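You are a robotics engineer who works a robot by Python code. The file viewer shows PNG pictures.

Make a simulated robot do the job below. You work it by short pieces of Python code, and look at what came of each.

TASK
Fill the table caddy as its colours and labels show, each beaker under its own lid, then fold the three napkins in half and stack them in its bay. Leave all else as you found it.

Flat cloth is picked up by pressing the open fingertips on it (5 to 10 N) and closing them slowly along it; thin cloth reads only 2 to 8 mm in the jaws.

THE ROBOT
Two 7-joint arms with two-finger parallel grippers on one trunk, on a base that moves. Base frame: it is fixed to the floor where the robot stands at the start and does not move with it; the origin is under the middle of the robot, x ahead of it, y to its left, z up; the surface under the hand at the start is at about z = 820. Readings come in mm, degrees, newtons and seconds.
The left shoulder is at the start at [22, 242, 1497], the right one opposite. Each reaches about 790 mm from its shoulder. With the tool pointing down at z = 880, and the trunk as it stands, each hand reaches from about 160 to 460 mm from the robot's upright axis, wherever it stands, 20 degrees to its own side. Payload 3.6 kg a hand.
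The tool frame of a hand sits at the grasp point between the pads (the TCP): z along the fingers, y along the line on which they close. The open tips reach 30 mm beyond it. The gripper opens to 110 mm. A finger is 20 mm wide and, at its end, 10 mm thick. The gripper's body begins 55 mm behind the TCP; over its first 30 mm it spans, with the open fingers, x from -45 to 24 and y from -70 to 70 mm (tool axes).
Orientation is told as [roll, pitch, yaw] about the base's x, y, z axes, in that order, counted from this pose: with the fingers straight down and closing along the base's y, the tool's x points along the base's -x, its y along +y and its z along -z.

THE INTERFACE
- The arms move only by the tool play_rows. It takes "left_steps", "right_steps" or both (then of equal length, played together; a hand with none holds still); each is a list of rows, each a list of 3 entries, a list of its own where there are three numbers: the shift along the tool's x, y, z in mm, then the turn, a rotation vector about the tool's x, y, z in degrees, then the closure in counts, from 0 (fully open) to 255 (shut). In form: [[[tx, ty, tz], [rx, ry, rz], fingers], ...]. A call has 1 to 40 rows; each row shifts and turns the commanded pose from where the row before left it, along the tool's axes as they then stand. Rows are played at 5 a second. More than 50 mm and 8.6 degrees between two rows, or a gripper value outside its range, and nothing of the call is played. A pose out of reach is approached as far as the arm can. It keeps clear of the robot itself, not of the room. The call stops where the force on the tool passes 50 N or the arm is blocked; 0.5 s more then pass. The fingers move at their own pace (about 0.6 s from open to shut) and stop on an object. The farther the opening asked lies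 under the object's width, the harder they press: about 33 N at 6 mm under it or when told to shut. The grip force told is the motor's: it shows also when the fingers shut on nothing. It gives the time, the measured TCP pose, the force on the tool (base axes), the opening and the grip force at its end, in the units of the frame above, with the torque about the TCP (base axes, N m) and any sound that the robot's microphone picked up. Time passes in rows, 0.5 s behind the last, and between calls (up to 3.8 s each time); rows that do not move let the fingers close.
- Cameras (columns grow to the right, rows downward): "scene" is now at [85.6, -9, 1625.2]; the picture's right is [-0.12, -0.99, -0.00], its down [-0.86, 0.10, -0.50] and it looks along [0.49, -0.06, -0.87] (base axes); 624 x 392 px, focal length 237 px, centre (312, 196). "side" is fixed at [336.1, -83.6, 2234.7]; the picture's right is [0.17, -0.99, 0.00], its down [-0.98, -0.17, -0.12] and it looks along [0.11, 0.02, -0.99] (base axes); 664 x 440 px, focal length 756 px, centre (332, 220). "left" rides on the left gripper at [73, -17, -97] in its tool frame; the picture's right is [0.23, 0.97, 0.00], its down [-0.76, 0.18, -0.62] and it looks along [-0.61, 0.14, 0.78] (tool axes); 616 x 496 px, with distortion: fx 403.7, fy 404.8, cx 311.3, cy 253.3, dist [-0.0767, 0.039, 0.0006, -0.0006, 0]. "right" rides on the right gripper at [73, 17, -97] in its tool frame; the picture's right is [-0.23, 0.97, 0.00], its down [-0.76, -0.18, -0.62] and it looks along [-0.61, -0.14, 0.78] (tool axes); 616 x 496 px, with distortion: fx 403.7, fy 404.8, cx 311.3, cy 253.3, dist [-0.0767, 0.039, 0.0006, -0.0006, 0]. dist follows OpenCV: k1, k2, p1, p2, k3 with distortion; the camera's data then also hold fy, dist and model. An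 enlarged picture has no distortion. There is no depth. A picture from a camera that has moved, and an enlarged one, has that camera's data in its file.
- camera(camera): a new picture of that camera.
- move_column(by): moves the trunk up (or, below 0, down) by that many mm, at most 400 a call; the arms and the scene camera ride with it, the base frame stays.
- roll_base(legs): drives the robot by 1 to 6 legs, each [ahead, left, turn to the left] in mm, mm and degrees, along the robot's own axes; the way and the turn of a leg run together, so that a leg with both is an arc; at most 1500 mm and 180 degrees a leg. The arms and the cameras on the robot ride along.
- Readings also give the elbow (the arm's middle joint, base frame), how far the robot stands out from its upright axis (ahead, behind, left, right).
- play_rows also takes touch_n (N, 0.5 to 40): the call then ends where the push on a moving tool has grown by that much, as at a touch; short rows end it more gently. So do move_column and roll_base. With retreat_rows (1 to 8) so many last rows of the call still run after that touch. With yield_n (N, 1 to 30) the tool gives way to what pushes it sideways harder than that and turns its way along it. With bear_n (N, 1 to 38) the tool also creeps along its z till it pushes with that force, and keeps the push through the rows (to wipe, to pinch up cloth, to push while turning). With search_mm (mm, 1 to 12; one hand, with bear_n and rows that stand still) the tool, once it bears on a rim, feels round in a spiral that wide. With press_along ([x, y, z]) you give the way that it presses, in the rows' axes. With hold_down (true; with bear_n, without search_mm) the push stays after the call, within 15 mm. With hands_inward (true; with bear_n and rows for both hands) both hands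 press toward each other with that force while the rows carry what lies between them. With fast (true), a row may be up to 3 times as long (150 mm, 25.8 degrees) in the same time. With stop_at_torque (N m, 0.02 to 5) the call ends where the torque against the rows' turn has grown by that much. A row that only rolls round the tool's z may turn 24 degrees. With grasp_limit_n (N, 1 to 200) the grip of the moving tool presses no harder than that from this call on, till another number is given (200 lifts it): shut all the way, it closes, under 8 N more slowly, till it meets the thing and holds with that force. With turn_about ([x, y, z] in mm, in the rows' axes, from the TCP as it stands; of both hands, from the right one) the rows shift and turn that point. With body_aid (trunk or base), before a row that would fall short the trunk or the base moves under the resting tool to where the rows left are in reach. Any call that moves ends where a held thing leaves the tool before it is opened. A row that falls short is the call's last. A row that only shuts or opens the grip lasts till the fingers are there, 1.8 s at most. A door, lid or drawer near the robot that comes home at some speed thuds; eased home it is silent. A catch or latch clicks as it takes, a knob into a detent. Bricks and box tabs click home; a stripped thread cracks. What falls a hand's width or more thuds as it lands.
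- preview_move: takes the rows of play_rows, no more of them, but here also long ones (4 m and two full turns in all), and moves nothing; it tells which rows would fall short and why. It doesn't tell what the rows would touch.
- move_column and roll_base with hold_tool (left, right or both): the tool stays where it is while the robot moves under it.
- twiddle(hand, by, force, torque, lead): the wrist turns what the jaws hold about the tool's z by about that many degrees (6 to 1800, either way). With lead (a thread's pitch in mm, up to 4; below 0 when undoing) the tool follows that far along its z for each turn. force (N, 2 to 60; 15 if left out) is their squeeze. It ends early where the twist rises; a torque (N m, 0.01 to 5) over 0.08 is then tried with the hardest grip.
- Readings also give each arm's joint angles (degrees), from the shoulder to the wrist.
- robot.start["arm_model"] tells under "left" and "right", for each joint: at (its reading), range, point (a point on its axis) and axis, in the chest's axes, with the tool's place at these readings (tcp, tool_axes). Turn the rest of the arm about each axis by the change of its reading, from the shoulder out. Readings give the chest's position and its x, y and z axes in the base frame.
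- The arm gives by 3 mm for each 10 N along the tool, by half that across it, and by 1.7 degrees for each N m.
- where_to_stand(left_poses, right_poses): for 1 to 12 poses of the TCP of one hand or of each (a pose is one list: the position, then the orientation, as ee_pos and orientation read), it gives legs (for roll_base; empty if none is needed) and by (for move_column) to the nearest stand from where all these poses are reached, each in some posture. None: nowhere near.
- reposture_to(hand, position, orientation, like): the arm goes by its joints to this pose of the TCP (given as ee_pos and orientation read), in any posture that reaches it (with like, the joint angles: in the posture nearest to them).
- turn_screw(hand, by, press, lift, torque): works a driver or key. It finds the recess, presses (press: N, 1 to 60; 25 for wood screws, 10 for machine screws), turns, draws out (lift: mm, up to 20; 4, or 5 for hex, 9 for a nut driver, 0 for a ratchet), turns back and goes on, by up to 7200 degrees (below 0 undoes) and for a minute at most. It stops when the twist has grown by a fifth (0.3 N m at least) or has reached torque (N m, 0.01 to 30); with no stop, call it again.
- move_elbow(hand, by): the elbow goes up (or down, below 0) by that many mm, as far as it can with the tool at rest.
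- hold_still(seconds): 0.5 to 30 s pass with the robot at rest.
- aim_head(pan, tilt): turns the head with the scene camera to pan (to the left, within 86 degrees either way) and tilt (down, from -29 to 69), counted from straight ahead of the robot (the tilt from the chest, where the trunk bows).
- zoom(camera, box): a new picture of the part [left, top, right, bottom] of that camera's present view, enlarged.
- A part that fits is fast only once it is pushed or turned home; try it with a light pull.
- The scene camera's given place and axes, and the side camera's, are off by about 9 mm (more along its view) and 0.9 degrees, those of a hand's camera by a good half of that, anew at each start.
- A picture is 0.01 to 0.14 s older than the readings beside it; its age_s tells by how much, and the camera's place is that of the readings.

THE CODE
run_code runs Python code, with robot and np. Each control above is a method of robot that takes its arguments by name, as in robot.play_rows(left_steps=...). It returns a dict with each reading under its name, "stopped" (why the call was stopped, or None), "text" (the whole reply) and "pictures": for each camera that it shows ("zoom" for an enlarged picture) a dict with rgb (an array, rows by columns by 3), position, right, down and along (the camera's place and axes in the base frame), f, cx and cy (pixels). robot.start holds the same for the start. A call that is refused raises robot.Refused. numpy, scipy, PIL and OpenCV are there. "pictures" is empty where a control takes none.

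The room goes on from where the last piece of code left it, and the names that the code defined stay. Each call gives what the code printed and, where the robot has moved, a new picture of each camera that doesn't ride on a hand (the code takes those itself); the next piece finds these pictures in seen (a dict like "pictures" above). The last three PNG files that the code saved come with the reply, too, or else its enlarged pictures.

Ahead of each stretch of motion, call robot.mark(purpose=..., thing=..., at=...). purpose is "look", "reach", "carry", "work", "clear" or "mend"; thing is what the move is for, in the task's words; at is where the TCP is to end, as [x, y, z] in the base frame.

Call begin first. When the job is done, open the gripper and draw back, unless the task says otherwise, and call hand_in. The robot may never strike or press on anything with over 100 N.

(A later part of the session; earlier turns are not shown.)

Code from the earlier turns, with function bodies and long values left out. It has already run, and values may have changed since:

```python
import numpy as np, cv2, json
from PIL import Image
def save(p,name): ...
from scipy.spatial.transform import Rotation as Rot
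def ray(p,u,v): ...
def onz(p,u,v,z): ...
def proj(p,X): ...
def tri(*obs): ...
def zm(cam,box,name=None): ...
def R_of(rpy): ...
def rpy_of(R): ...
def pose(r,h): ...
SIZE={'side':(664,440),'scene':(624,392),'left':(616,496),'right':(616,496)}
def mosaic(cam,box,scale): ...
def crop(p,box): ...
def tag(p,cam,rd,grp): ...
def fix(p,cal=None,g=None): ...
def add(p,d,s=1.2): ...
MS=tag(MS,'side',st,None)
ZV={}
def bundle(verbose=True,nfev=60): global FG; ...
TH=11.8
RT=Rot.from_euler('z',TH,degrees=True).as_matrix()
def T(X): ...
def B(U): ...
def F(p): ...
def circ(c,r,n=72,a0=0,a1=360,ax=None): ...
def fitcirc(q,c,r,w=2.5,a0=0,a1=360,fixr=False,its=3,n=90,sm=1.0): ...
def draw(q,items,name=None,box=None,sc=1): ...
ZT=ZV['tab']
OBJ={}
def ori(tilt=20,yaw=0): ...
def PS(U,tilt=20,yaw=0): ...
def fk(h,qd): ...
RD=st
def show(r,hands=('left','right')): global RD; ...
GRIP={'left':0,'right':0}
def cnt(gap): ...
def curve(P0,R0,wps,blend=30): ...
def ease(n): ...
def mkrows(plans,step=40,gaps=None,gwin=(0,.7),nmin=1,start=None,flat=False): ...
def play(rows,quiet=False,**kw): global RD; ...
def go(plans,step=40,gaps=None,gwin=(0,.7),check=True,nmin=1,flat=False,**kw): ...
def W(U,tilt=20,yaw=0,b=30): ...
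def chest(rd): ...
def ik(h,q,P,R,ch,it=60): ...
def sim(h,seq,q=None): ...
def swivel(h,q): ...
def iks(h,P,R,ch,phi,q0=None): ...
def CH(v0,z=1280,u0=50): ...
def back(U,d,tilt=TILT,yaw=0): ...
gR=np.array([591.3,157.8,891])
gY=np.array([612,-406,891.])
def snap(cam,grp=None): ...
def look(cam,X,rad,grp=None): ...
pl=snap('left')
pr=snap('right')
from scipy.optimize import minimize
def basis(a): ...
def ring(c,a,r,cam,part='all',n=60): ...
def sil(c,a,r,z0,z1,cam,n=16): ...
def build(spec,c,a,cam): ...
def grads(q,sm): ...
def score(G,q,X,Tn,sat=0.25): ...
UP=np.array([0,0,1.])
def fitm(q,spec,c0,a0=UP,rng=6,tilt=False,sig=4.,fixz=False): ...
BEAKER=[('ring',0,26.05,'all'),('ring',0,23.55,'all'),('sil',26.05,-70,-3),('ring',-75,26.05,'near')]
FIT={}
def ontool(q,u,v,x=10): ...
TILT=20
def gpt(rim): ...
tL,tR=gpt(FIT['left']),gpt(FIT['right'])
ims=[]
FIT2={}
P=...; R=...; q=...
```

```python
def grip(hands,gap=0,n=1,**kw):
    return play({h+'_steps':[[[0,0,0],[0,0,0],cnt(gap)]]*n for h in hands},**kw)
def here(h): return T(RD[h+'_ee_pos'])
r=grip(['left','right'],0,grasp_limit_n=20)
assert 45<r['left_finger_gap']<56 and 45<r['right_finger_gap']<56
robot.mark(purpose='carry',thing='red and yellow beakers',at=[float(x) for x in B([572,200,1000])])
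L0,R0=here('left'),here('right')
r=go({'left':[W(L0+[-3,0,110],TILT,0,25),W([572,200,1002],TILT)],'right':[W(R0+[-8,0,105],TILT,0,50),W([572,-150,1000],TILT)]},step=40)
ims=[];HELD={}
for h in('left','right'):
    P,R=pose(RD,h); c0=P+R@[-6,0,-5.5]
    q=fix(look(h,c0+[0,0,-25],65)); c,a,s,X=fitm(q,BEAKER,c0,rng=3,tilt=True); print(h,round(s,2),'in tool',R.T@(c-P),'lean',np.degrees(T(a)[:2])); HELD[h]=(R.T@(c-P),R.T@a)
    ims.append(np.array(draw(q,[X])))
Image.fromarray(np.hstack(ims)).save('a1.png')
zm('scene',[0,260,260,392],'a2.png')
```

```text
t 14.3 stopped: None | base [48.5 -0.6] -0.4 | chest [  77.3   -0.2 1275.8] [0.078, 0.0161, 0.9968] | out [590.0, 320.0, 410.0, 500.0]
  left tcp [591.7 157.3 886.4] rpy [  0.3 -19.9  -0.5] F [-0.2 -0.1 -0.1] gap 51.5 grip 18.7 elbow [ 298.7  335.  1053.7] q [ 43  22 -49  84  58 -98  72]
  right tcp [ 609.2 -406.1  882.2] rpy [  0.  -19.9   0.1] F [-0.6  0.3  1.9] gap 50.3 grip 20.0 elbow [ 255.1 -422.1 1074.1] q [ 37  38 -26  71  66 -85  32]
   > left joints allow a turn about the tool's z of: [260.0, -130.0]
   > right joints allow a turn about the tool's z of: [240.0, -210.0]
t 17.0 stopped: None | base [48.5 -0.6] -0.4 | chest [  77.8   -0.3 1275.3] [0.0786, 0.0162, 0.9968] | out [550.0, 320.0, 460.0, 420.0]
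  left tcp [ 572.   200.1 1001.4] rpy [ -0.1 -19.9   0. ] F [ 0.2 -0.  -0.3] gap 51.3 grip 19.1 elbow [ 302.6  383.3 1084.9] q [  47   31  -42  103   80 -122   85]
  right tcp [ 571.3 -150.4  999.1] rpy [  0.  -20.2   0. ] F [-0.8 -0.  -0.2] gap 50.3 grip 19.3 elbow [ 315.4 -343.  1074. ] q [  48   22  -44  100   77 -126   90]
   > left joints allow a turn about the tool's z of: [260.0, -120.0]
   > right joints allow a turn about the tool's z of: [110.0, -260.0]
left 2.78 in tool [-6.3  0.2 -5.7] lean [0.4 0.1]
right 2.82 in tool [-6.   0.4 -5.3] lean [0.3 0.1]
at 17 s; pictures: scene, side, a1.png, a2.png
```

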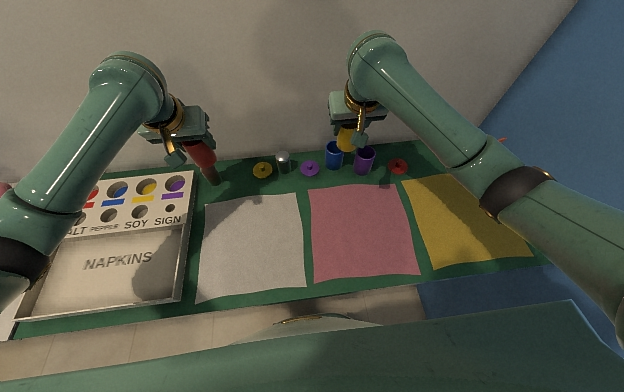

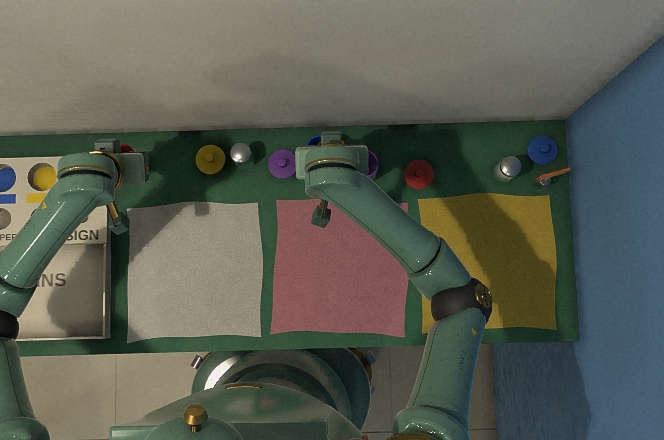

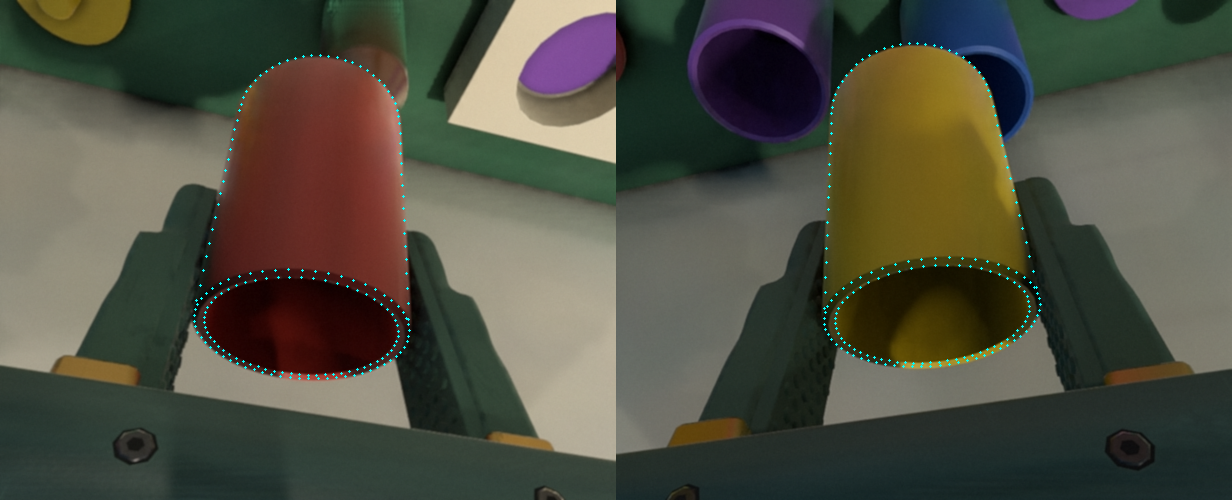

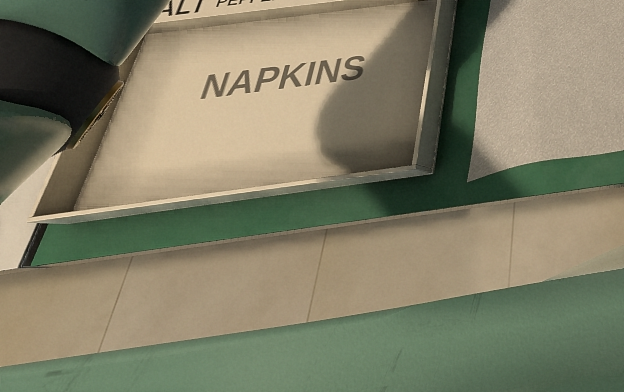

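```python
ZTOP=845.8
SOCK={'P':(576.6,321.6,27.2),'Y':(576.6,398.0,27.2),'B':(576.6,474.4,27.2),'R':(576.6,550.8,27.2),
      'sign':(499.2,321.6,12.25),'soy':(499.2,398.0,20.25),'pepper':(499.2,474.4,20.25),'salt':(499.2,550.8,20.25)}
PLACED={}   # name: (radius, top z)
def seg(a,b,step=3.):
    a=np.array(a,float);b=np.array(b,float); n=max(2,int(np.linalg.norm(b-a)/step)); t=(np.arange(n)[:,None]+.5)/n
    return a+t*(b-a),np.tile((b-a)/np.linalg.norm(b-a),(n,1))
def caddy_model():
    o=[]
    for n,(u,v,r) in SOCK.items():
        if n in PLACED: continue
        t=np.linspace(0,2*np.pi,int(r*3),endpoint=False)
        o.append((np.stack([u+r*np.cos(t),v+r*np.sin(t),0*t+ZTOP],1),np.stack([-np.sin(t),np.cos(t),0*t],1)))
    for v in(321.6,398.,474.4,550.8):
        c=[[545.8,v+28,ZTOP],[545.8,v-28,ZTOP],[527.8,v-28,ZTOP],[527.8,v+28,ZTOP]]
        o+=[seg(c[i],c[(i+1)%4]) for i in range(4)]
    o+=[seg([615,275.7,ZTOP],[615,596.7,ZTOP],5),seg([615,275.7,ZTOP],[451,275.7,ZTOP],5),seg([615,596.7,ZTOP],[451,596.7,ZTOP],5)]
    return B(np.vstack([x[0] for x in o])),B(np.vstack([x[1] for x in o]))
def visible(q,X,cyls,h=None,m=1.5):
    cam=np.array(q['position']); t=np.linspace(.02,.97,70)[None,:,None]; S_=X[:,None]+t*(cam-X)[:,None]; hid=np.zeros(len(X),bool)
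    for c,a,r,z0,z1 in cyls:
        d=S_-c; z=d@a; hid|=((z>z0-m)&(z<z1+m)&(np.linalg.norm(d-z[...,None]*a,axis=2)<r+m)).any(1)
    if h:
        P,R=pose(RD,h); d=(S_-P)@R; g=RD[h+'_finger_gap']/2
        hid|=((np.abs(d[...,0])<10+m)&(np.abs(d[...,1])>g-m)&(np.abs(d[...,1])<g+15+m)&(d[...,2]<30+m)&(d[...,2]>-60)).any(1)
    return ~hid
def undist(cam):
    W_,H_=SIZE[cam]; return tag(mosaic(cam,[0,0,W_,300],2.0),cam,RD,None)
def fitcaddy(q,h,held,focus,rng=7,reach=115):
    X,Tn=caddy_model(); c0=B([*SOCK[focus][:2],ZTOP]); cam=np.array(q['position'])
    k=np.linalg.norm(X-c0,axis=1)<reach; X,Tn=X[k],Tn[k]
    uv=proj(q,X); H_,W_=q['rgb'].shape[:2]; k=(uv[:,0]>-20)&(uv[:,0]<W_+20)&(uv[:,1]>-40)&(uv[:,1]<H_); X,Tn=X[k],Tn[k]
    d=c0-cam; dist=np.linalg.norm(d); d/=dist; r1=np.cross(d,UP); r1/=np.linalg.norm(r1); A=np.stack([r1,np.cross(d,r1),d],1); pxmm=q['f']/dist
    def mk(x):
        Rm=Rot.from_rotvec(np.radians(x[3:])).as_matrix(); return (X-c0)@Rm.T+c0+A@x[:3],Tn@Rm.T,Rm
    def vis(x):
        cy=list(held)+[(B([*SOCK[n][:2],0])+A@x[:3],UP,r,ZTOP+2,zt) for n,(r,zt) in PLACED.items()]
        Y=mk(x)[0]; uv=proj(q,Y); return visible(q,Y,cy,h)&(uv[:,1]>4)&(uv[:,0]>4)&(uv[:,0]<W_-4)
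    G=grads(q,.7*pxmm); k=vis(np.zeros(6))
    cand=[(score(G,q,X[k]+A@[x,y,z],Tn[k]),x,y,z) for z in(-4,0,4) for x in np.arange(-rng,rng+.01,.8) for y in np.arange(-rng,rng+.01,.8)]
    x=np.array(list(max(cand)[1:])+[0,0,0.])
    for sm in(.7*pxmm,.35*pxmm,max(1.2,.2*pxmm)):
        G=grads(q,sm); k=vis(x)
        def f(x):
            Y,Tt,_=mk(x); return -score(G,q,Y[k],Tt[k])+.004*np.sum(x[3:]**2)
        o=minimize(f,x,method='Nelder-Mead',options=dict(initial_simplex=np.vstack([x,x+np.diag([.4,.4,1.2,.4,.4,.4])]),xatol=.01,fatol=1e-4,maxfev=900)); x=o.x
    Y,_,Rm=mk(x)
    return c0+A@x[:3],Rm@UP,-o.fun,Y[k],T(x[3:])
def drive(v0,u0=50,hd=0):
    b=RD['robot x, y, heading']; d=B([u0,v0,0])-[b[0],b[1],0]; turn=TH+hd-b[2]
    if abs(turn)<.8: turn=0
    d=Rot.from_euler('z',-(b[2]+turn/2),degrees=True).apply(d)
    return show(robot.roll_base(legs=[[float(d[0]),float(d[1]),float(turn)]]))
def above(h,name,depth,clear,off=(0,0,0),tilt=None,yaw=0):
    """TCP (table axes) that holds the thing's foot clear mm above its socket"""
    R=ori(TILT if tilt is None else tilt,yaw); c,a=HELD[h]; foot=T(R@(c-depth*a))
    return np.array([*SOCK[name][:2],ZTOP+clear])+off-foot
def measure(h,name,spec,depth,r,top=0,rng=7):
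    q=fix(undist(h)); P,R=pose(RD,h); c,a=HELD[h]
    c,a,s,X=fitm(q,spec,P+R@c,R@a,rng=2.1,tilt=True); HELD[h]=(R.T@(c-P),R.T@a)
    cs,n,s2,Y,rot=fitcaddy(q,h,[(c,a,r,-depth,top)],name,rng)
    foot=c-depth*a; d=T(cs-foot)
    print(h,name,'held score %.2f'%s,'in tool',HELD[h][0],'| caddy score %.2f'%s2,'n',len(Y),'socket',T(cs),'rot',rot,'| foot->socket',d,'lean vs caddy',np.degrees(T(a-n)[:2]))
    draw(q,[X,Y],'a1.png'); return d
robot.mark(purpose='carry',thing='red beaker',at=[float(x) for x in B(above('left','R',75,10))])
drive(350)
t=above('left','R',75,10,(3,-1,1.5))
go({'left':[W(t,TILT)]},step=35)
d=measure('left','R',BEAKER,75,26)
```

```text
t 19.4 stopped: None | base [ 45.5 353.9] 0.1 | chest [  76.5  354.5 1275.2] [0.078, 0.0184, 0.9968] | out [550.0, 320.0, 460.0, 420.0]
  left tcp [ 569.3  557.7 1001.3] rpy [ -0.2 -20.    0.4] F [ 0.   0.5 -0.3] gap 51.3 grip 18.7 elbow [ 299.3  737.4 1085.1] q [  47   31  -42  102   80 -122   85]
  right tcp [571.1 207.2 999.4] rpy [ -0.2 -20.2   0.5] F [-0.1  0.1 -0.2] gap 50.3 grip 19.9 elbow [ 316.    11.6 1073.9] q [  48   22  -44  100   77 -126   90]
t 20.7 stopped: None | base [ 48.5 348.5] 0.3 | chest [  76.4  351.9 1275.4] [0.0784, 0.0167, 0.9968] | out [550.0, 320.0, 440.0, 420.0]
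  left tcp [575.5 547.7 924.6] rpy [  0.  -19.9  -0.1] F [-0.3  0.3 -0.3] gap 51.3 grip 18.7 elbow [ 283.7  721.1 1059. ] q [  42   28  -44   94   66 -107   74]
   > left joints allow a turn about the tool's z of: [250.0, -130.0]
left R held score 2.41 in tool [-6.5  0.3 -5.7] | caddy score 2.65 n 139 socket [577.5 547.9 849.1] rot [0.5 0.8 0.2] | foot->socket [-1.6 -0.1 -8. ] lean vs caddy [-0.3  0.6]
at 21 s; pictures: scene, side, a1.png
```

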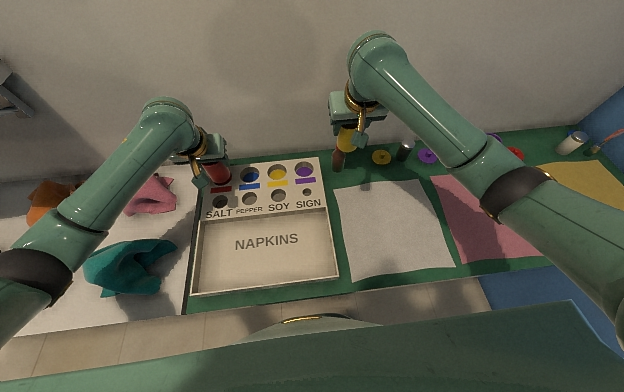

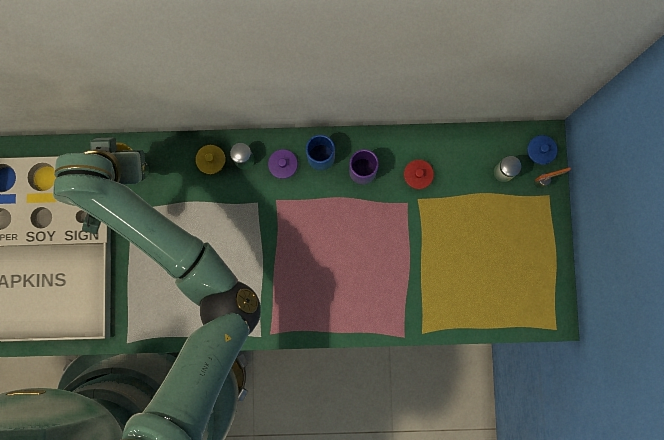

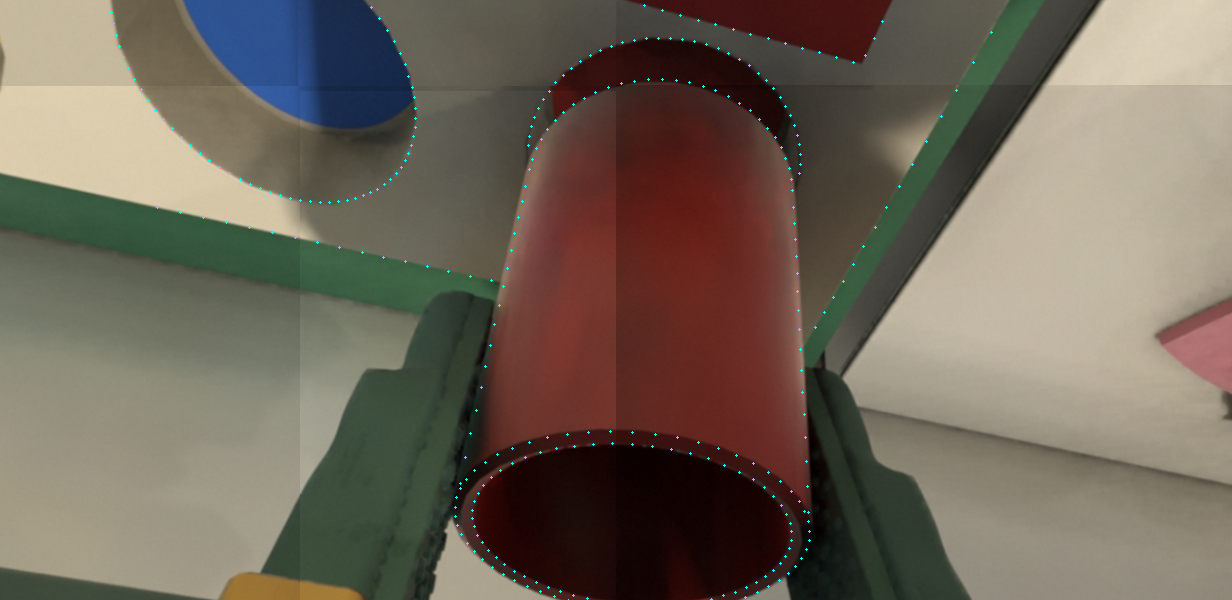

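```python
def insert(h,d,depth=30,touch=5,step=5):
    P,R=pose(RD,h); p0=T(P); top=p0+d
    wps=[(B([top[0],top[1],max(top[2]+4,(top[2]+p0[2])/2) if p0[2]-top[2]>5 else p0[2]]),R,0.),(B(top+[0,0,-depth]),R,0.)]
    r=go({h:wps},step=step,flat=True,touch_n=touch)
    sunk=top[2]-here(h)[2]; print('sunk below the rim by %.1f'%sunk,'side shift',here(h)[:2]-top[:2]); return sunk
robot.mark(purpose='carry',thing='red beaker',at=[float(x) for x in B(here('left')+d+[0,0,-25])])
s=insert('left',d)
save(snap('left'),'a1.png')
```

```text
t 23.0 stopped: stopped in row 8 (left hand): the force on the tool changed by as much as was asked; the commanded pose now lies on the row's line, as far along as the tool got | base [ 48.5 348.6] 0.3 | chest [  76.5  351.8 1275.4] [0.0784, 0.0166, 0.9968] | out [550.0, 320.0, 440.0, 420.0]
  left tcp [574.9 546.7 891.8] rpy [  0.  -20.2  -0.1] F [ 1.6 -0.   0.1] gap 51.3 grip 19.0 elbow [ 275.6  717.7 1050. ] q [  39   27  -45   91   60 -100   70]
   > left joints allow a turn about the tool's z of: [250.0, -140.0]
   > stopped in row 8 (left hand): the force on the tool changed by as much as was asked; the commanded pose now lies on the row's line, as far along as the tool got
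sunk below the rim by 24.8 side shift [ 1.1 -0.9]
at 23 s; pictures: scene, side, a1.png
```

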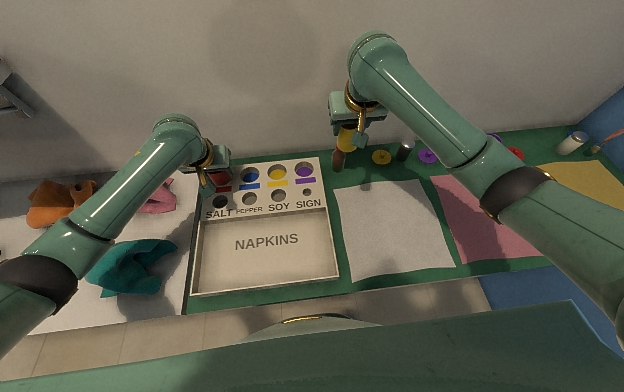

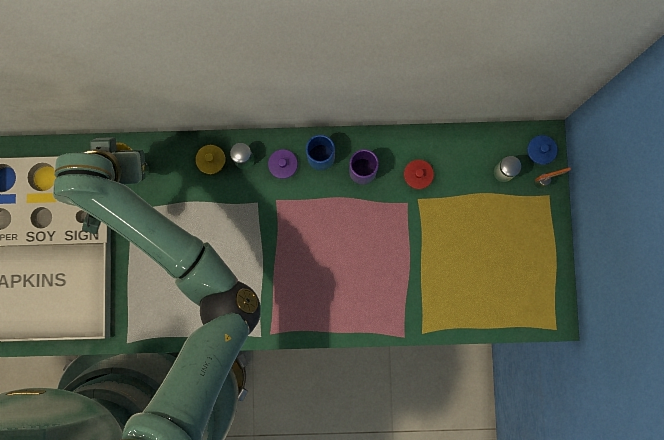

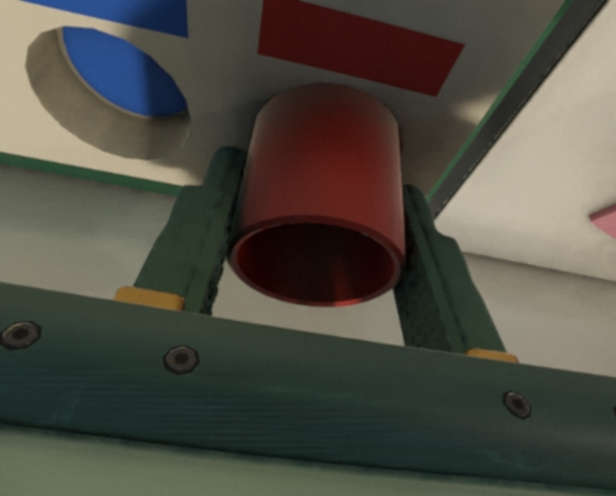

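```python
robot.mark(purpose='clear',thing='red beaker',at=[float(x) for x in B([545,570,975])])
grip(['left'],63,quiet=True); print('gap',RD['left_finger_gap']); PLACED['R']=(26,896)
L0=here('left'); t=above('right','Y',75,10,(0,0,-1))
robot.mark(purpose='carry',thing='yellow beaker',at=[float(x) for x in B(t)])
go({'left':[W(back(L0,60,TILT),TILT,0,15),W([545,565,975],TILT)],'right':[W([t[0],t[1]-25,990],TILT,0,45),W(t+[0,0,20],TILT,0,10),W(t,TILT)]},step=35)
d=measure('right','Y',BEAKER,75,26)
print('swivel',[swivel(h,RD[h+'_joint angles']) for h in('left','right')])
```

```text
gap 63.4
t 26.5 stopped: None | base [ 48.5 348.6] 0.3 | chest [  76.5  352.  1275.4] [0.0784, 0.0168, 0.9968] | out [550.0, 320.0, 470.0, 300.0]
  left tcp [545.  565.1 974.9] rpy [  0.  -19.8  -0.1] F [-0.1  0.1 -0.2] gap 63.4 grip 0.0 elbow [ 274.5  751.9 1071.9] q [  42   34  -41  107   77 -119   84]
  right tcp [573.1 397.6 923.2] rpy [  0.2 -20.2  -0.1] F [-0.2 -0.1  0. ] gap 50.3 grip 19.3 elbow [ 336.8  164.5 1079.9] q [  53   -5  -60   68   55 -106   90]
   > left joints allow a turn about the tool's z of: [260.0, -120.0]
   > right joints allow a turn about the tool's z of: [90.0, -270.0]
right Y held score 2.49 in tool [-5.8 -0.  -4.9] | caddy score 2.79 n 229 socket [575.3 392.6 845.9] rot [-0.1  0.3  0.1] | foot->socket [-1.4 -5.2 -9. ] lean vs caddy [-0.2 -0.4]
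swivel [np.float64(50.270907098086916), np.float64(43.12291282920154)]
at 26 s; pictures: scene, side, a1.png
```

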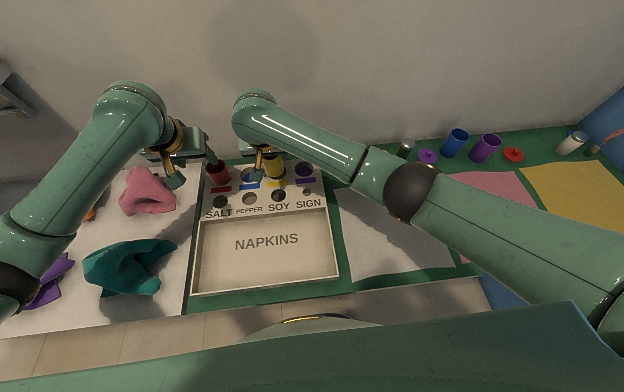

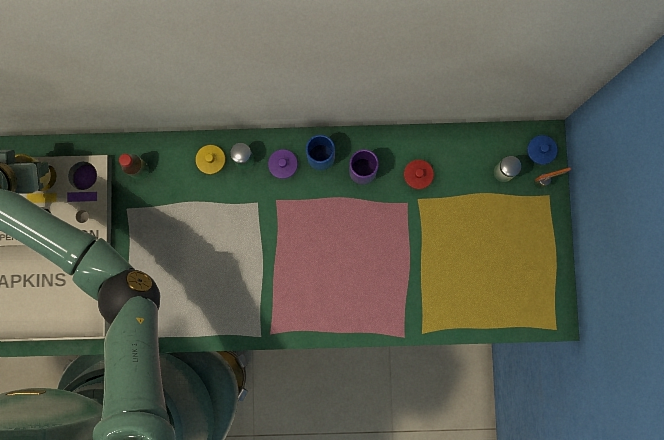

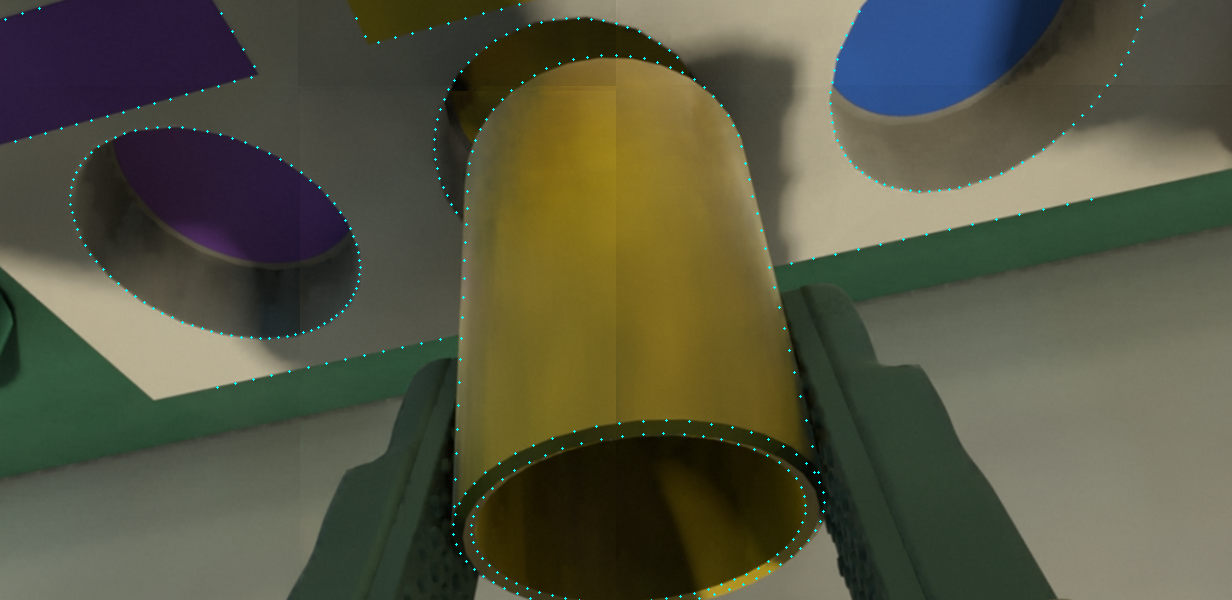

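```python
def trows(h,steps,gap=None):
    """rows from shifts in table axes, with no turn"""
    P,R=pose(RD,h); g=GRIP[h] if gap is None else cnt(gap)
    return [[[float(x) for x in R.T@B(s)],[0,0,0],g] for s in steps]
def insert(h,d,depth=30,touch=5):
    p0=here(h); top=p0+d; lat=np.array([d[0],d[1],0]); n=int(np.ceil(np.linalg.norm(lat)/4.5)); clear=-d[2]
    dz0=float(np.clip(clear-7,0,2.*n)); steps=[lat/n+[0,0,-dz0/n]]*n; rest=clear-dz0
    m=max(2,int(np.ceil(rest/3))); steps+=[[0,0,-rest/m]]*m
    m=int(np.ceil(depth/5)); steps+=[[0,0,-depth/m]]*m
    play({h+'_steps':trows(h,steps)},touch_n=touch)
    sunk=top[2]-here(h)[2]; print('sunk below the rim by %.1f'%sunk,'side shift',here(h)[:2]-top[:2]); return sunk
s=insert('right',d)
save(snap('right'),'a1.png')
```

```text
t 28.5 stopped: stopped in row 8 (right hand): the force on the tool changed by as much as was asked; the commanded pose now lies on the row's line, as far along as the tool got | base [ 48.5 348.6] 0.3 | chest [  76.1  352.  1275.4] [0.0781, 0.0167, 0.9968] | out [550.0, 320.0, 470.0, 300.0]
  right tcp [572.1 393.  910. ] rpy [  0.2 -20.2  -0.1] F [-0.2 -0.4  0.3] gap 50.3 grip 19.4 elbow [ 333.7  160.2 1074.8] q [  52   -4  -60   68   54 -104   89]
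   > right joints allow a turn about the tool's z of: [100.0, -270.0]
   > stopped in row 8 (right hand): the force on the tool changed by as much as was asked; the commanded pose now lies on the row's line, as far along as the tool got
sunk below the rim by 4.2 side shift [0.4 0.7]
at 29 s; pictures: scene, side, a1.png
```

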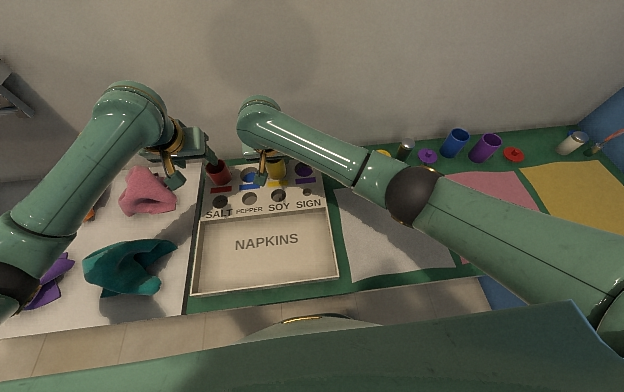

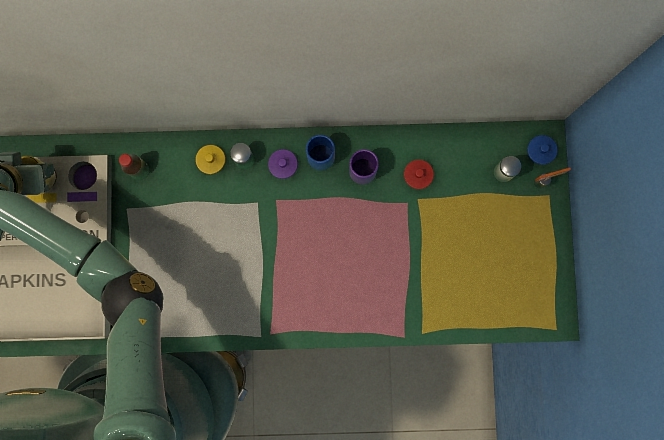

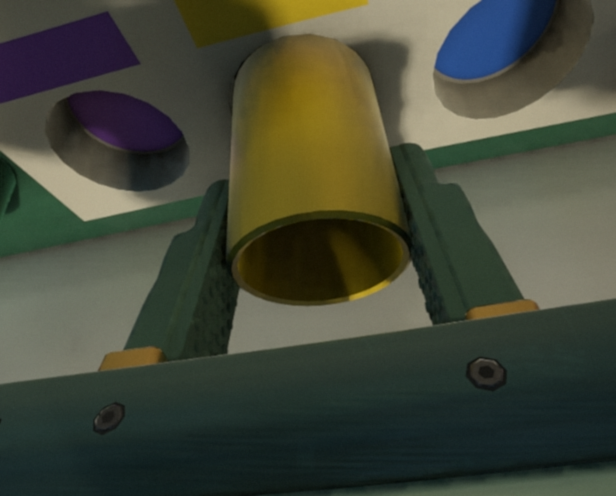

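```python
d=measure('right','Y',BEAKER,75,26)
print(RD['right_torque'], np.degrees(T(pose(RD,'right')[1]@HELD['right'][1])[:2]))
save(look('right',B([560,393,846]),30),'a2.png')
```

```text
right Y held score 2.35 in tool [-5.7 -0.3 -4.9] | caddy score 2.70 n 245 socket [574.5 392.4 846.2] rot [-0.1  0.1  0.1] | foot->socket [-1.  -0.5  4.7] lean vs caddy [ 0.1 -0.3]
[0.04, 0.02, 0.03] [ 0.2 -0.2]
at 29 s; pictures: a1.png, a2.png
```

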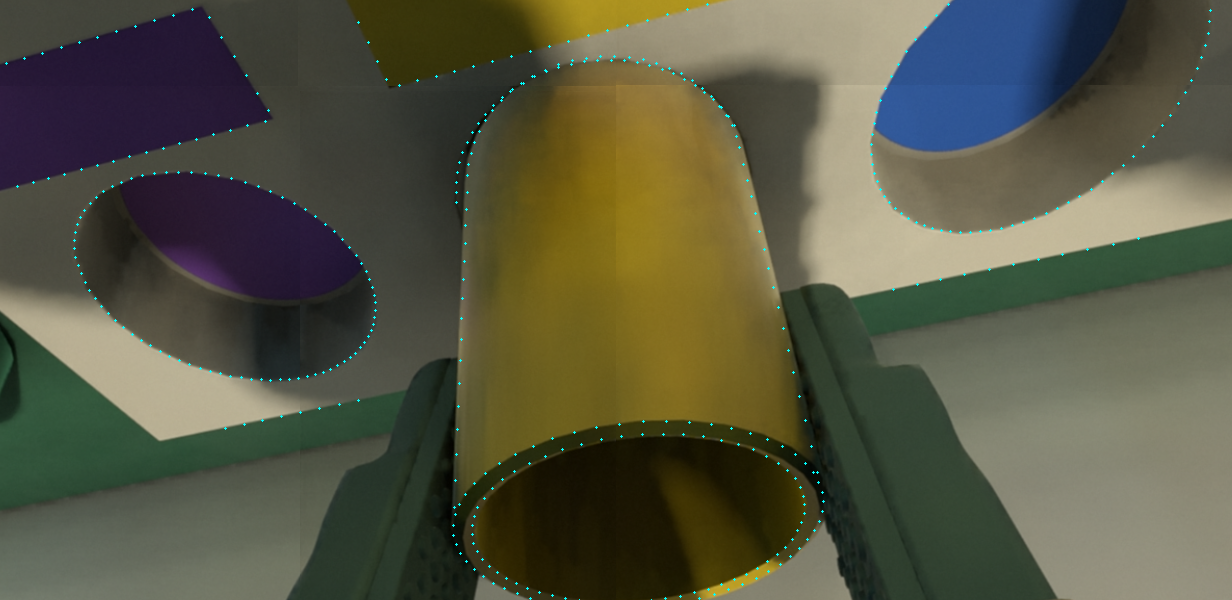

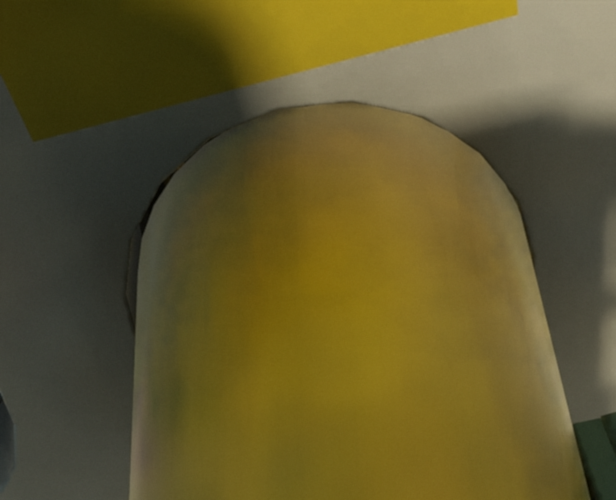

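```python
z0=here('right')[2]
play({'right_steps':trows('right',[[-.8,-.7,-2]]+[[0,0,-4.6]]*5)},touch_n=7)
print('sunk',z0-here('right')[2]+4.7)
save(snap('right'),'a1.png')
```

```text
t 29.6 stopped: stopped in row 3 (right hand): the force on the tool changed by as much as was asked; the commanded pose now lies on the row's line, as far along as the tool got | base [ 48.5 348.6] 0.3 | chest [  76.2  352.  1275.4] [0.0782, 0.0167, 0.9968] | out [550.0, 320.0, 470.0, 300.0]
  right tcp [571.6 392.4 909.6] rpy [  0.2 -20.4  -0.1] F [ 1.6 -0.5  2.7] gap 50.3 grip 19.3 elbow [ 332.8  159.3 1074. ] q [  52   -4  -60   68   54 -104   89]
   > right joints allow a turn about the tool's z of: [100.0, -270.0]
   > stopped in row 3 (right hand): the force on the tool changed by as much as was asked; the commanded pose now lies on the row's line, as far along as the tool got
sunk 5.099999999999977
at 30 s; pictures: scene, side, a1.png
```

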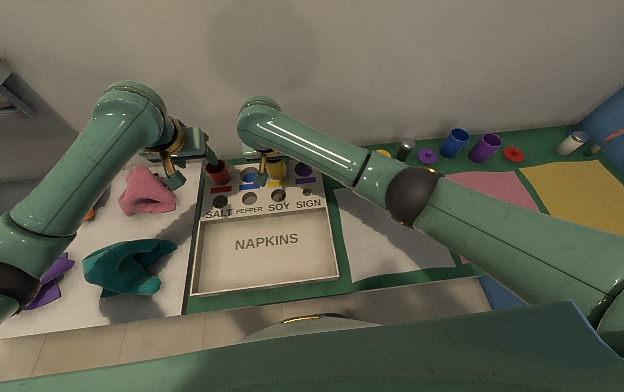

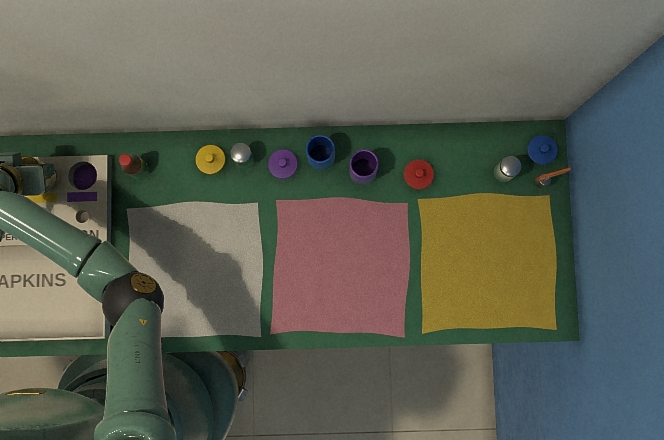

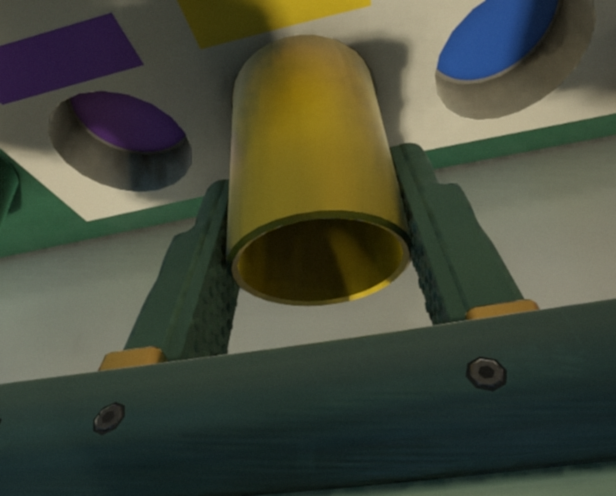

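```python
print('F',T(RD['right_force']),'torque',T(RD['right_torque'])*1000)
save(look('scene',B([570,398,860]),45),'a1.png')
z=look('right',B([565,393,846]),32); save(z,'a2.png')
save(look('scene',B([570,550,860]),45),'a3.png')
# beaker sizes from the first side pictures
q=F(MS)
for n in('bR','bB','bP','bY'):
    c0=OBJ[n][0]; best=[]
    for r in np.arange(24.5,27.1,.25):
        qq=crop(q,[proj(q,c0)[0]-150,max(0,proj(q,c0)[1]-150),proj(q,c0)[0]+150,proj(q,c0)[1]+150])
        c,a,s,X=fitm(qq,[('ring',0,r,'all'),('ring',0,r-2.5,'all')],c0,rng=2.1,fixz=True); best.append((round(s,2),r,T(c)))
    print(n,max(best,key=lambda x:x[0]))
```

```text
F [ 1.6 -0.5  2.7] torque [ 21.2 -45.3  20. ]
bR (np.float64(3.09), np.float64(25.75), array([591.3, 157.6, 891.9]))
bB (np.float64(2.97), np.float64(25.75), array([ 604.7, -127.2,  891.9]))
bP (np.float64(3.04), np.float64(25.75), array([ 575.1, -206.1,  891.9]))
bY (np.float64(3.27), np.float64(25.75), array([ 611.8, -405.8,  891.9]))
at 30 s; pictures: a1.png, a2.png, a3.png
```

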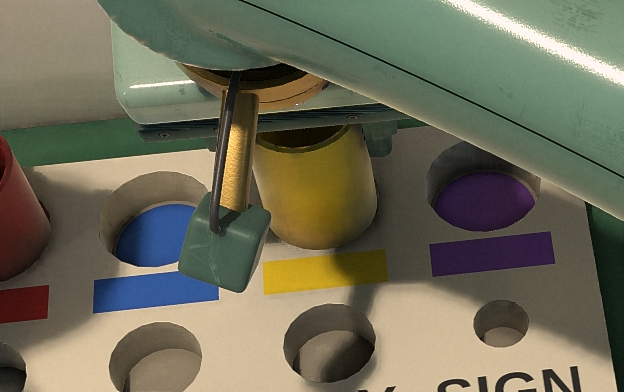

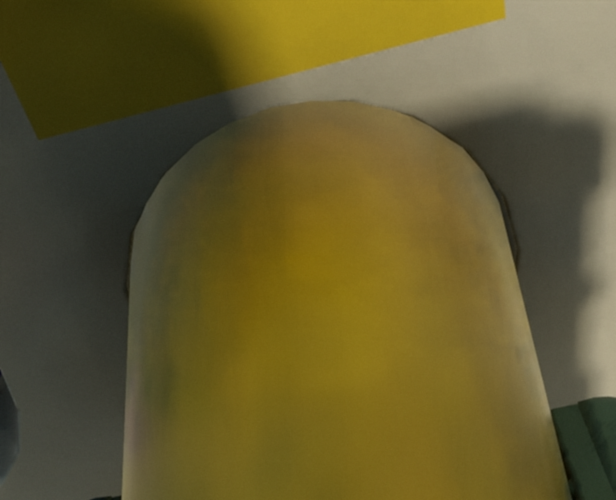

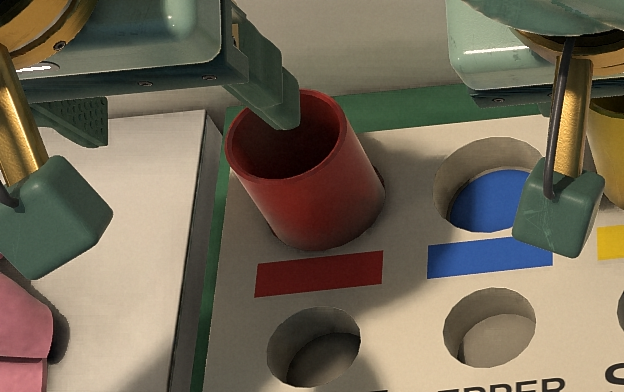

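```python
qc=fix(undist('right')); Pc,Rc=pose(RD,'right')
robot.mark(purpose='mend',thing='yellow beaker',at=[float(x) for x in B(here('right')+[2,0,-22])])
z0=here('right')[2]
play({'right_steps':trows('right',[[1.0,.2,1.2],[1.0,.2,0],[0,0,-3]]+[[0,0,-5]]*5)},touch_n=7)
print('sunk',z0-here('right')[2])
save(snap('right'),'a1.png')
c,a=HELD['right']
for r_,ri in((25.75,23.25),(25.75,23.0),(25.75,23.5)):
  for H in(71,72,73,74,75,76):
    cc,aa,s,X=fitm(qc,[('ring',0,r_,'all'),('ring',0,ri,'all'),('sil',r_,-70,-3),('ring',-H,r_,'near')],Pc+Rc@c,Rc@a,rng=.7,tilt=True)
    print(r_,ri,H,round(s,3),Rc.T@(cc-Pc),'foot',T(cc-H*aa),np.degrees(T(aa)[:2]))
```

```text
t 31.9 stopped: stopped in row 8 (right hand): the force on the tool changed by as much as was asked; the commanded pose now lies on the row's line, as far along as the tool got | base [ 48.5 348.6] 0.3 | chest [  76.1  352.  1275.4] [0.0781, 0.0167, 0.9968] | out [550.0, 320.0, 470.0, 300.0]
  right tcp [573.5 392.4 889.7] rpy [  0.1 -20.3  -0.1] F [-0.  -0.2  2.4] gap 50.3 grip 19.0 elbow [ 330.3  163.  1072.1] q [ 51  -5 -61  64  51 -99  87]
   > right joints allow a turn about the tool's z of: [100.0, -270.0]
   > stopped in row 8 (right hand): the force on the tool changed by as much as was asked; the commanded pose now lies on the row's line, as far along as the tool got
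sunk 19.899999999999977
25.75 23.25 71 2.529 [-4.4  0.2 -6.7] foot [572.7 393.  846.4] [ 0.6 -0.4]
25.75 23.25 72 2.457 [-4.8  0.4 -6.4] foot [573.  392.9 845.2] [ 0.7 -0.1]
25.75 23.25 73 2.385 [-4.7  0.2 -6.4] foot [573.5 393.  844.3] [ 0.2 -0.3]
25.75 23.25 74 2.317 [-5.5  0.4 -5.5] foot [574.7 393.2 842.6] [ 0.1 -0.3]
25.75 23.25 75 2.317 [-4.1  0.3 -7. ] foot [571.7 393.2 842.6] [ 1.  -0.5]
25.75 23.25 76 2.334 [-4.2  0.2 -6.9] foot [572.2 393.2 841.5] [ 0.8 -0.4]
25.75 23.0 71 2.654 [-4.4  0.4 -6.8] foot [572.7 392.9 846.5] [ 0.6 -0.1]
25.75 23.0 72 2.592 [-4.5  0.4 -6.6] foot [573.  392.9 845.4] [ 0.5 -0.1]
25.75 23.0 73 2.514 [-4.6  0.4 -6.6] foot [573.3 392.8 844.4] [ 0.2 -0.1]
25.75 23.0 74 2.441 [-4.5  0.4 -6.7] foot [572.8 392.9 843.5] [ 0.5 -0.1]
25.75 23.0 75 2.424 [-4.1  0.6 -7.2] foot [571.7 393.  842.7] [ 0.9 -0.1]
25.75 23.0 76 2.444 [-4.1  0.5 -7.1] foot [571.8 393.  841.7] [ 0.9 -0. ]
25.75 23.5 71 2.453 [-4.4  0.4 -6.5] foot [572.8 392.9 846.2] [ 0.6 -0.1]
25.75 23.5 72 2.382 [-4.5  0.3 -6.4] foot [573.  392.9 845.1] [ 0.5 -0.2]
25.75 23.5 73 2.273 [-4.8  0.  -6.3] foot [573.4 393.  844.2] [ 0.4 -0.5]
25.75 23.5 74 2.179 [-5.1 -0.3 -5.9] foot [574.2 392.8 842.9] [ 0.1 -0.5]
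25.75 23.5 75 2.183 [-5.6  0.4 -5.1] foot [575.7 393.4 841.4] [-0.5 -0.5]
25.75 23.5 76 2.153 [-5.8  0.2 -4.8] foot [576.4 393.4 840.2] [-0.7 -0.6]
at 32 s; pictures: scene, side, a1.png
```

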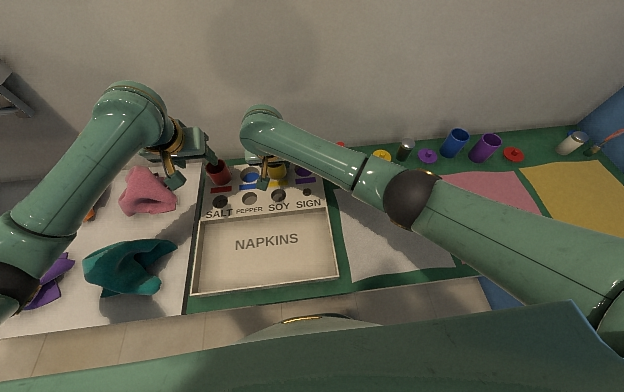

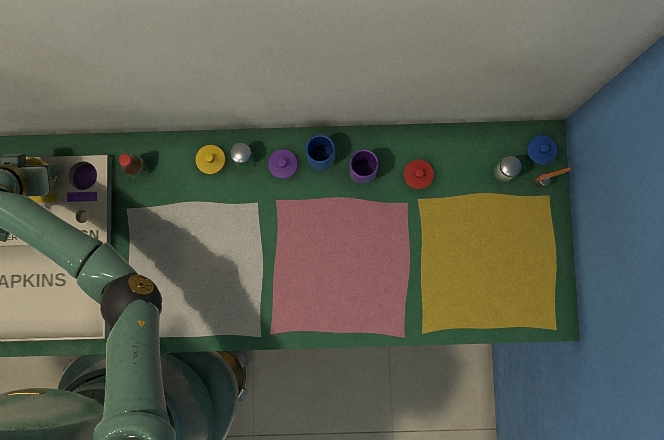

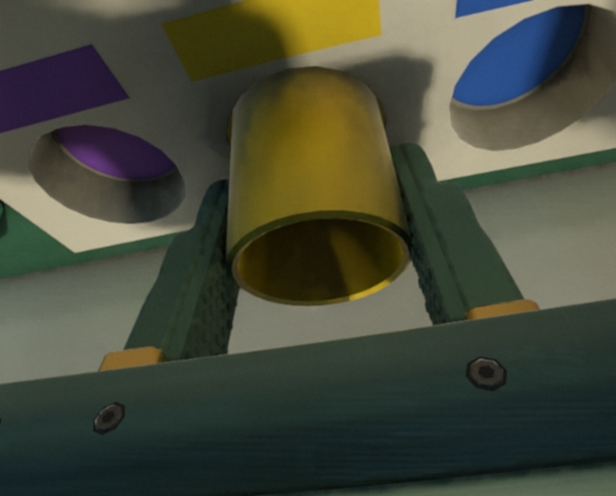

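```python
BH=74.1
BEAKER=[('ring',0,25.75,'all'),('ring',0,23.0,'all'),('sil',25.75,-70,-3),('ring',-BH,25.75,'near')]
def mkrows(plans,step=40,gaps=None,gwin=(0,.7),nmin=1,start=None,flat=False,win=None):
    cs={h:curve(*((start or {}).get(h) or pose(RD,h)),w) for h,w in plans.items()}
    win={h:(win or {}).get(h,(0,1)) for h in plans}
    ez=(lambda n:np.linspace(0,1,n+1)) if flat else ease
    def fr(h,n):
        a=int(round(win[h][0]*n)); b=max(a+1,int(round(win[h][1]*n))); b=min(b,n); a=min(a,b-1)
        return np.concatenate([np.zeros(a),ez(b-a),np.ones(n-b)])
    n=nmin
    while max(np.diff(fr(h,n)).max()*cs[h][0][-1] for h in cs)>step: n+=1
    out={}; poses={}
    for h,(s,X,sl) in cs.items():
        ss=np.clip(fr(h,n)*s[-1],0,s[-1]); Pp=np.stack([np.interp(ss,s,X[:,j]) for j in range(3)],1); Rr=sl(ss).as_matrix(); rows=[]
        g0=GRIP[h]; g1=cnt(gaps[h]) if gaps and h in gaps else g0; gw=gwin[h] if isinstance(gwin,dict) else gwin
        for i in range(n):
            a=np.clip(((i+1)/n-gw[0])/max(gw[1]-gw[0],1e-6),0,1)
            rows.append([[float(x) for x in Rr[i].T@(Pp[i+1]-Pp[i])],[float(x) for x in np.degrees(Rot.from_matrix(Rr[i].T@Rr[i+1]).as_rotvec())],int(round(g0+(g1-g0)*a))])
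        out[h+'_steps']=rows; poses[h]=(Pp,Rr)
    return out,poses
def go(plans,step=40,gaps=None,gwin=(0,.7),check=True,nmin=1,flat=False,win=None,**kw):
    rows,_=mkrows(plans,step,gaps,gwin,nmin,flat=flat,win=win)
    if check:
        t=robot.preview_move(**rows)['text']
        if 'every row is in reach' not in t: print('PREVIEW:',t); raise RuntimeError('preview')
    return play(rows,**kw)
def Rz(y): return Rot.from_euler('z',y,degrees=True).as_matrix()
def gpt(rim,yaw=0,b=3.,dz=5.): return np.array(rim,float)+Rz(yaw)@[-b,0,-dz]
def gknob(disc,tilt=20,yaw=0,clear=2.):
    """TCP that has the fingertips just over the lid's top"""
    return np.array(disc,float)+[0,0,clear+10*np.sin(np.radians(tilt))]+Rz(yaw)@[1.,0,0]-30*T(ori(tilt,yaw)[:,2])
def basev(): b=RD['robot x, y, heading']; return T([b[0],b[1],0])
def mark(purpose,thing,U): robot.mark(purpose=purpose,thing=thing,at=[float(x) for x in B(U)])
mark('clear','yellow beaker',back(here('right'),60,TILT))
grip(['right'],63,quiet=True); print('gap',RD['right_finger_gap']); PLACED['Y']=(26,897)
bB=np.array([604.7,-127.2,891.9]); lR=np.array([563.4,-311.8,830.7]); V0=-50; sh=basev()-[50,V0,0]
pL=back(gpt(bB,-30),95,TILT,-30)+sh; pR=back(gknob(lR),95,TILT)+sh; R0=here('right')
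mark('reach','blue beaker and red lid',pR-sh)
go({'left':[W(pL,TILT,-30)],'right':[W(back(R0,75,TILT),TILT,0,20),W(pR,TILT)]},step=45,gaps={'left':66,'right':34},gwin=(.35,.9),win={'left':(.2,1)})
drive(V0)
print('swivel',[swivel(h,RD[h+'_joint angles']) for h in('left','right')])
q=fix(look('left',B(bB+[0,0,-25]),60)); c,a,s,X=fitm(q,BEAKER,B(bB)); print(T(c),round(s,2)); FIT['left']=T(c); i1=np.array(draw(q,[X]))
LID=[('ring',0,27.8,'all'),('ring',-4,27.8,'near'),('ring',16,7.0,'far'),('sil',7.5,1,14),('ring',0,7.5,'near')]
qlid=fix(look('right',B(lR+[0,0,3]),36)); c,a,s,X=fitm(qlid,LID,B(lR)); print(T(c),round(s,2)); FIT['right']=T(c); i2=np.array(draw(qlid,[X]))
Image.fromarray(np.hstack([i1,i2])).save('a1.png'); save(qlid,'a2.png')
```

```text
gap 63.4
t 35.3 stopped: None | base [ 48.5 348.6] 0.3 | chest [  76.3  351.7 1276. ] [0.0779, 0.0166, 0.9968] | out [560.0, 320.0, 300.0, 520.0]
  left tcp [571.8 288.8 976.6] rpy [  0.1 -19.8 -30.1] F [-0.   0.3  0. ] gap 66.5 grip 0.0 elbow [ 350.2  551.1 1098. ] q [  57   -4  -57   74   67 -107   61]
  right tcp [521.1  86.3 954.9] rpy [  0.1 -19.9  -0.1] F [-0.5 -0.1  0.5] gap 34.3 grip 0.1 elbow [ 231.5  -85.1 1070. ] q [  32   42  -35  112   74 -111   76]
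   > left joints allow a turn about the tool's z of: [240.0, -120.0]
   > right joints allow a turn about the tool's z of: [130.0, -250.0]
t 38.3 stopped: None | base [ 45.9 -39.6] -0.2 | chest [  75.1  -39.1 1276.1] [0.078, 0.0166, 0.9968] | out [560.0, 320.0, 300.0, 520.0]
  left tcp [ 570.6 -106.3  976.3] rpy [  0.  -19.8 -30.6] F [ 0.   0.2 -0.2] gap 66.5 grip 0.0 elbow [ 350.6  156.7 1097. ] q [  57   -4  -57   74   67 -107   61]
  right tcp [ 517.3 -308.6  954.8] rpy [  0.  -19.8  -0.6] F [-0.3 -0.1  0.4] gap 34.3 grip 0.0 elbow [ 226.1 -477.3 1070.1] q [  32   42  -35  111   74 -112   76]
swivel [np.float64(43.655116193400175), np.float64(53.176432868693404)]
[ 608.  -125.7  893. ] 2.56
[ 563.3 -312.9  827.5] 2.45
at 38 s; pictures: scene, side, a1.png, a2.png
```

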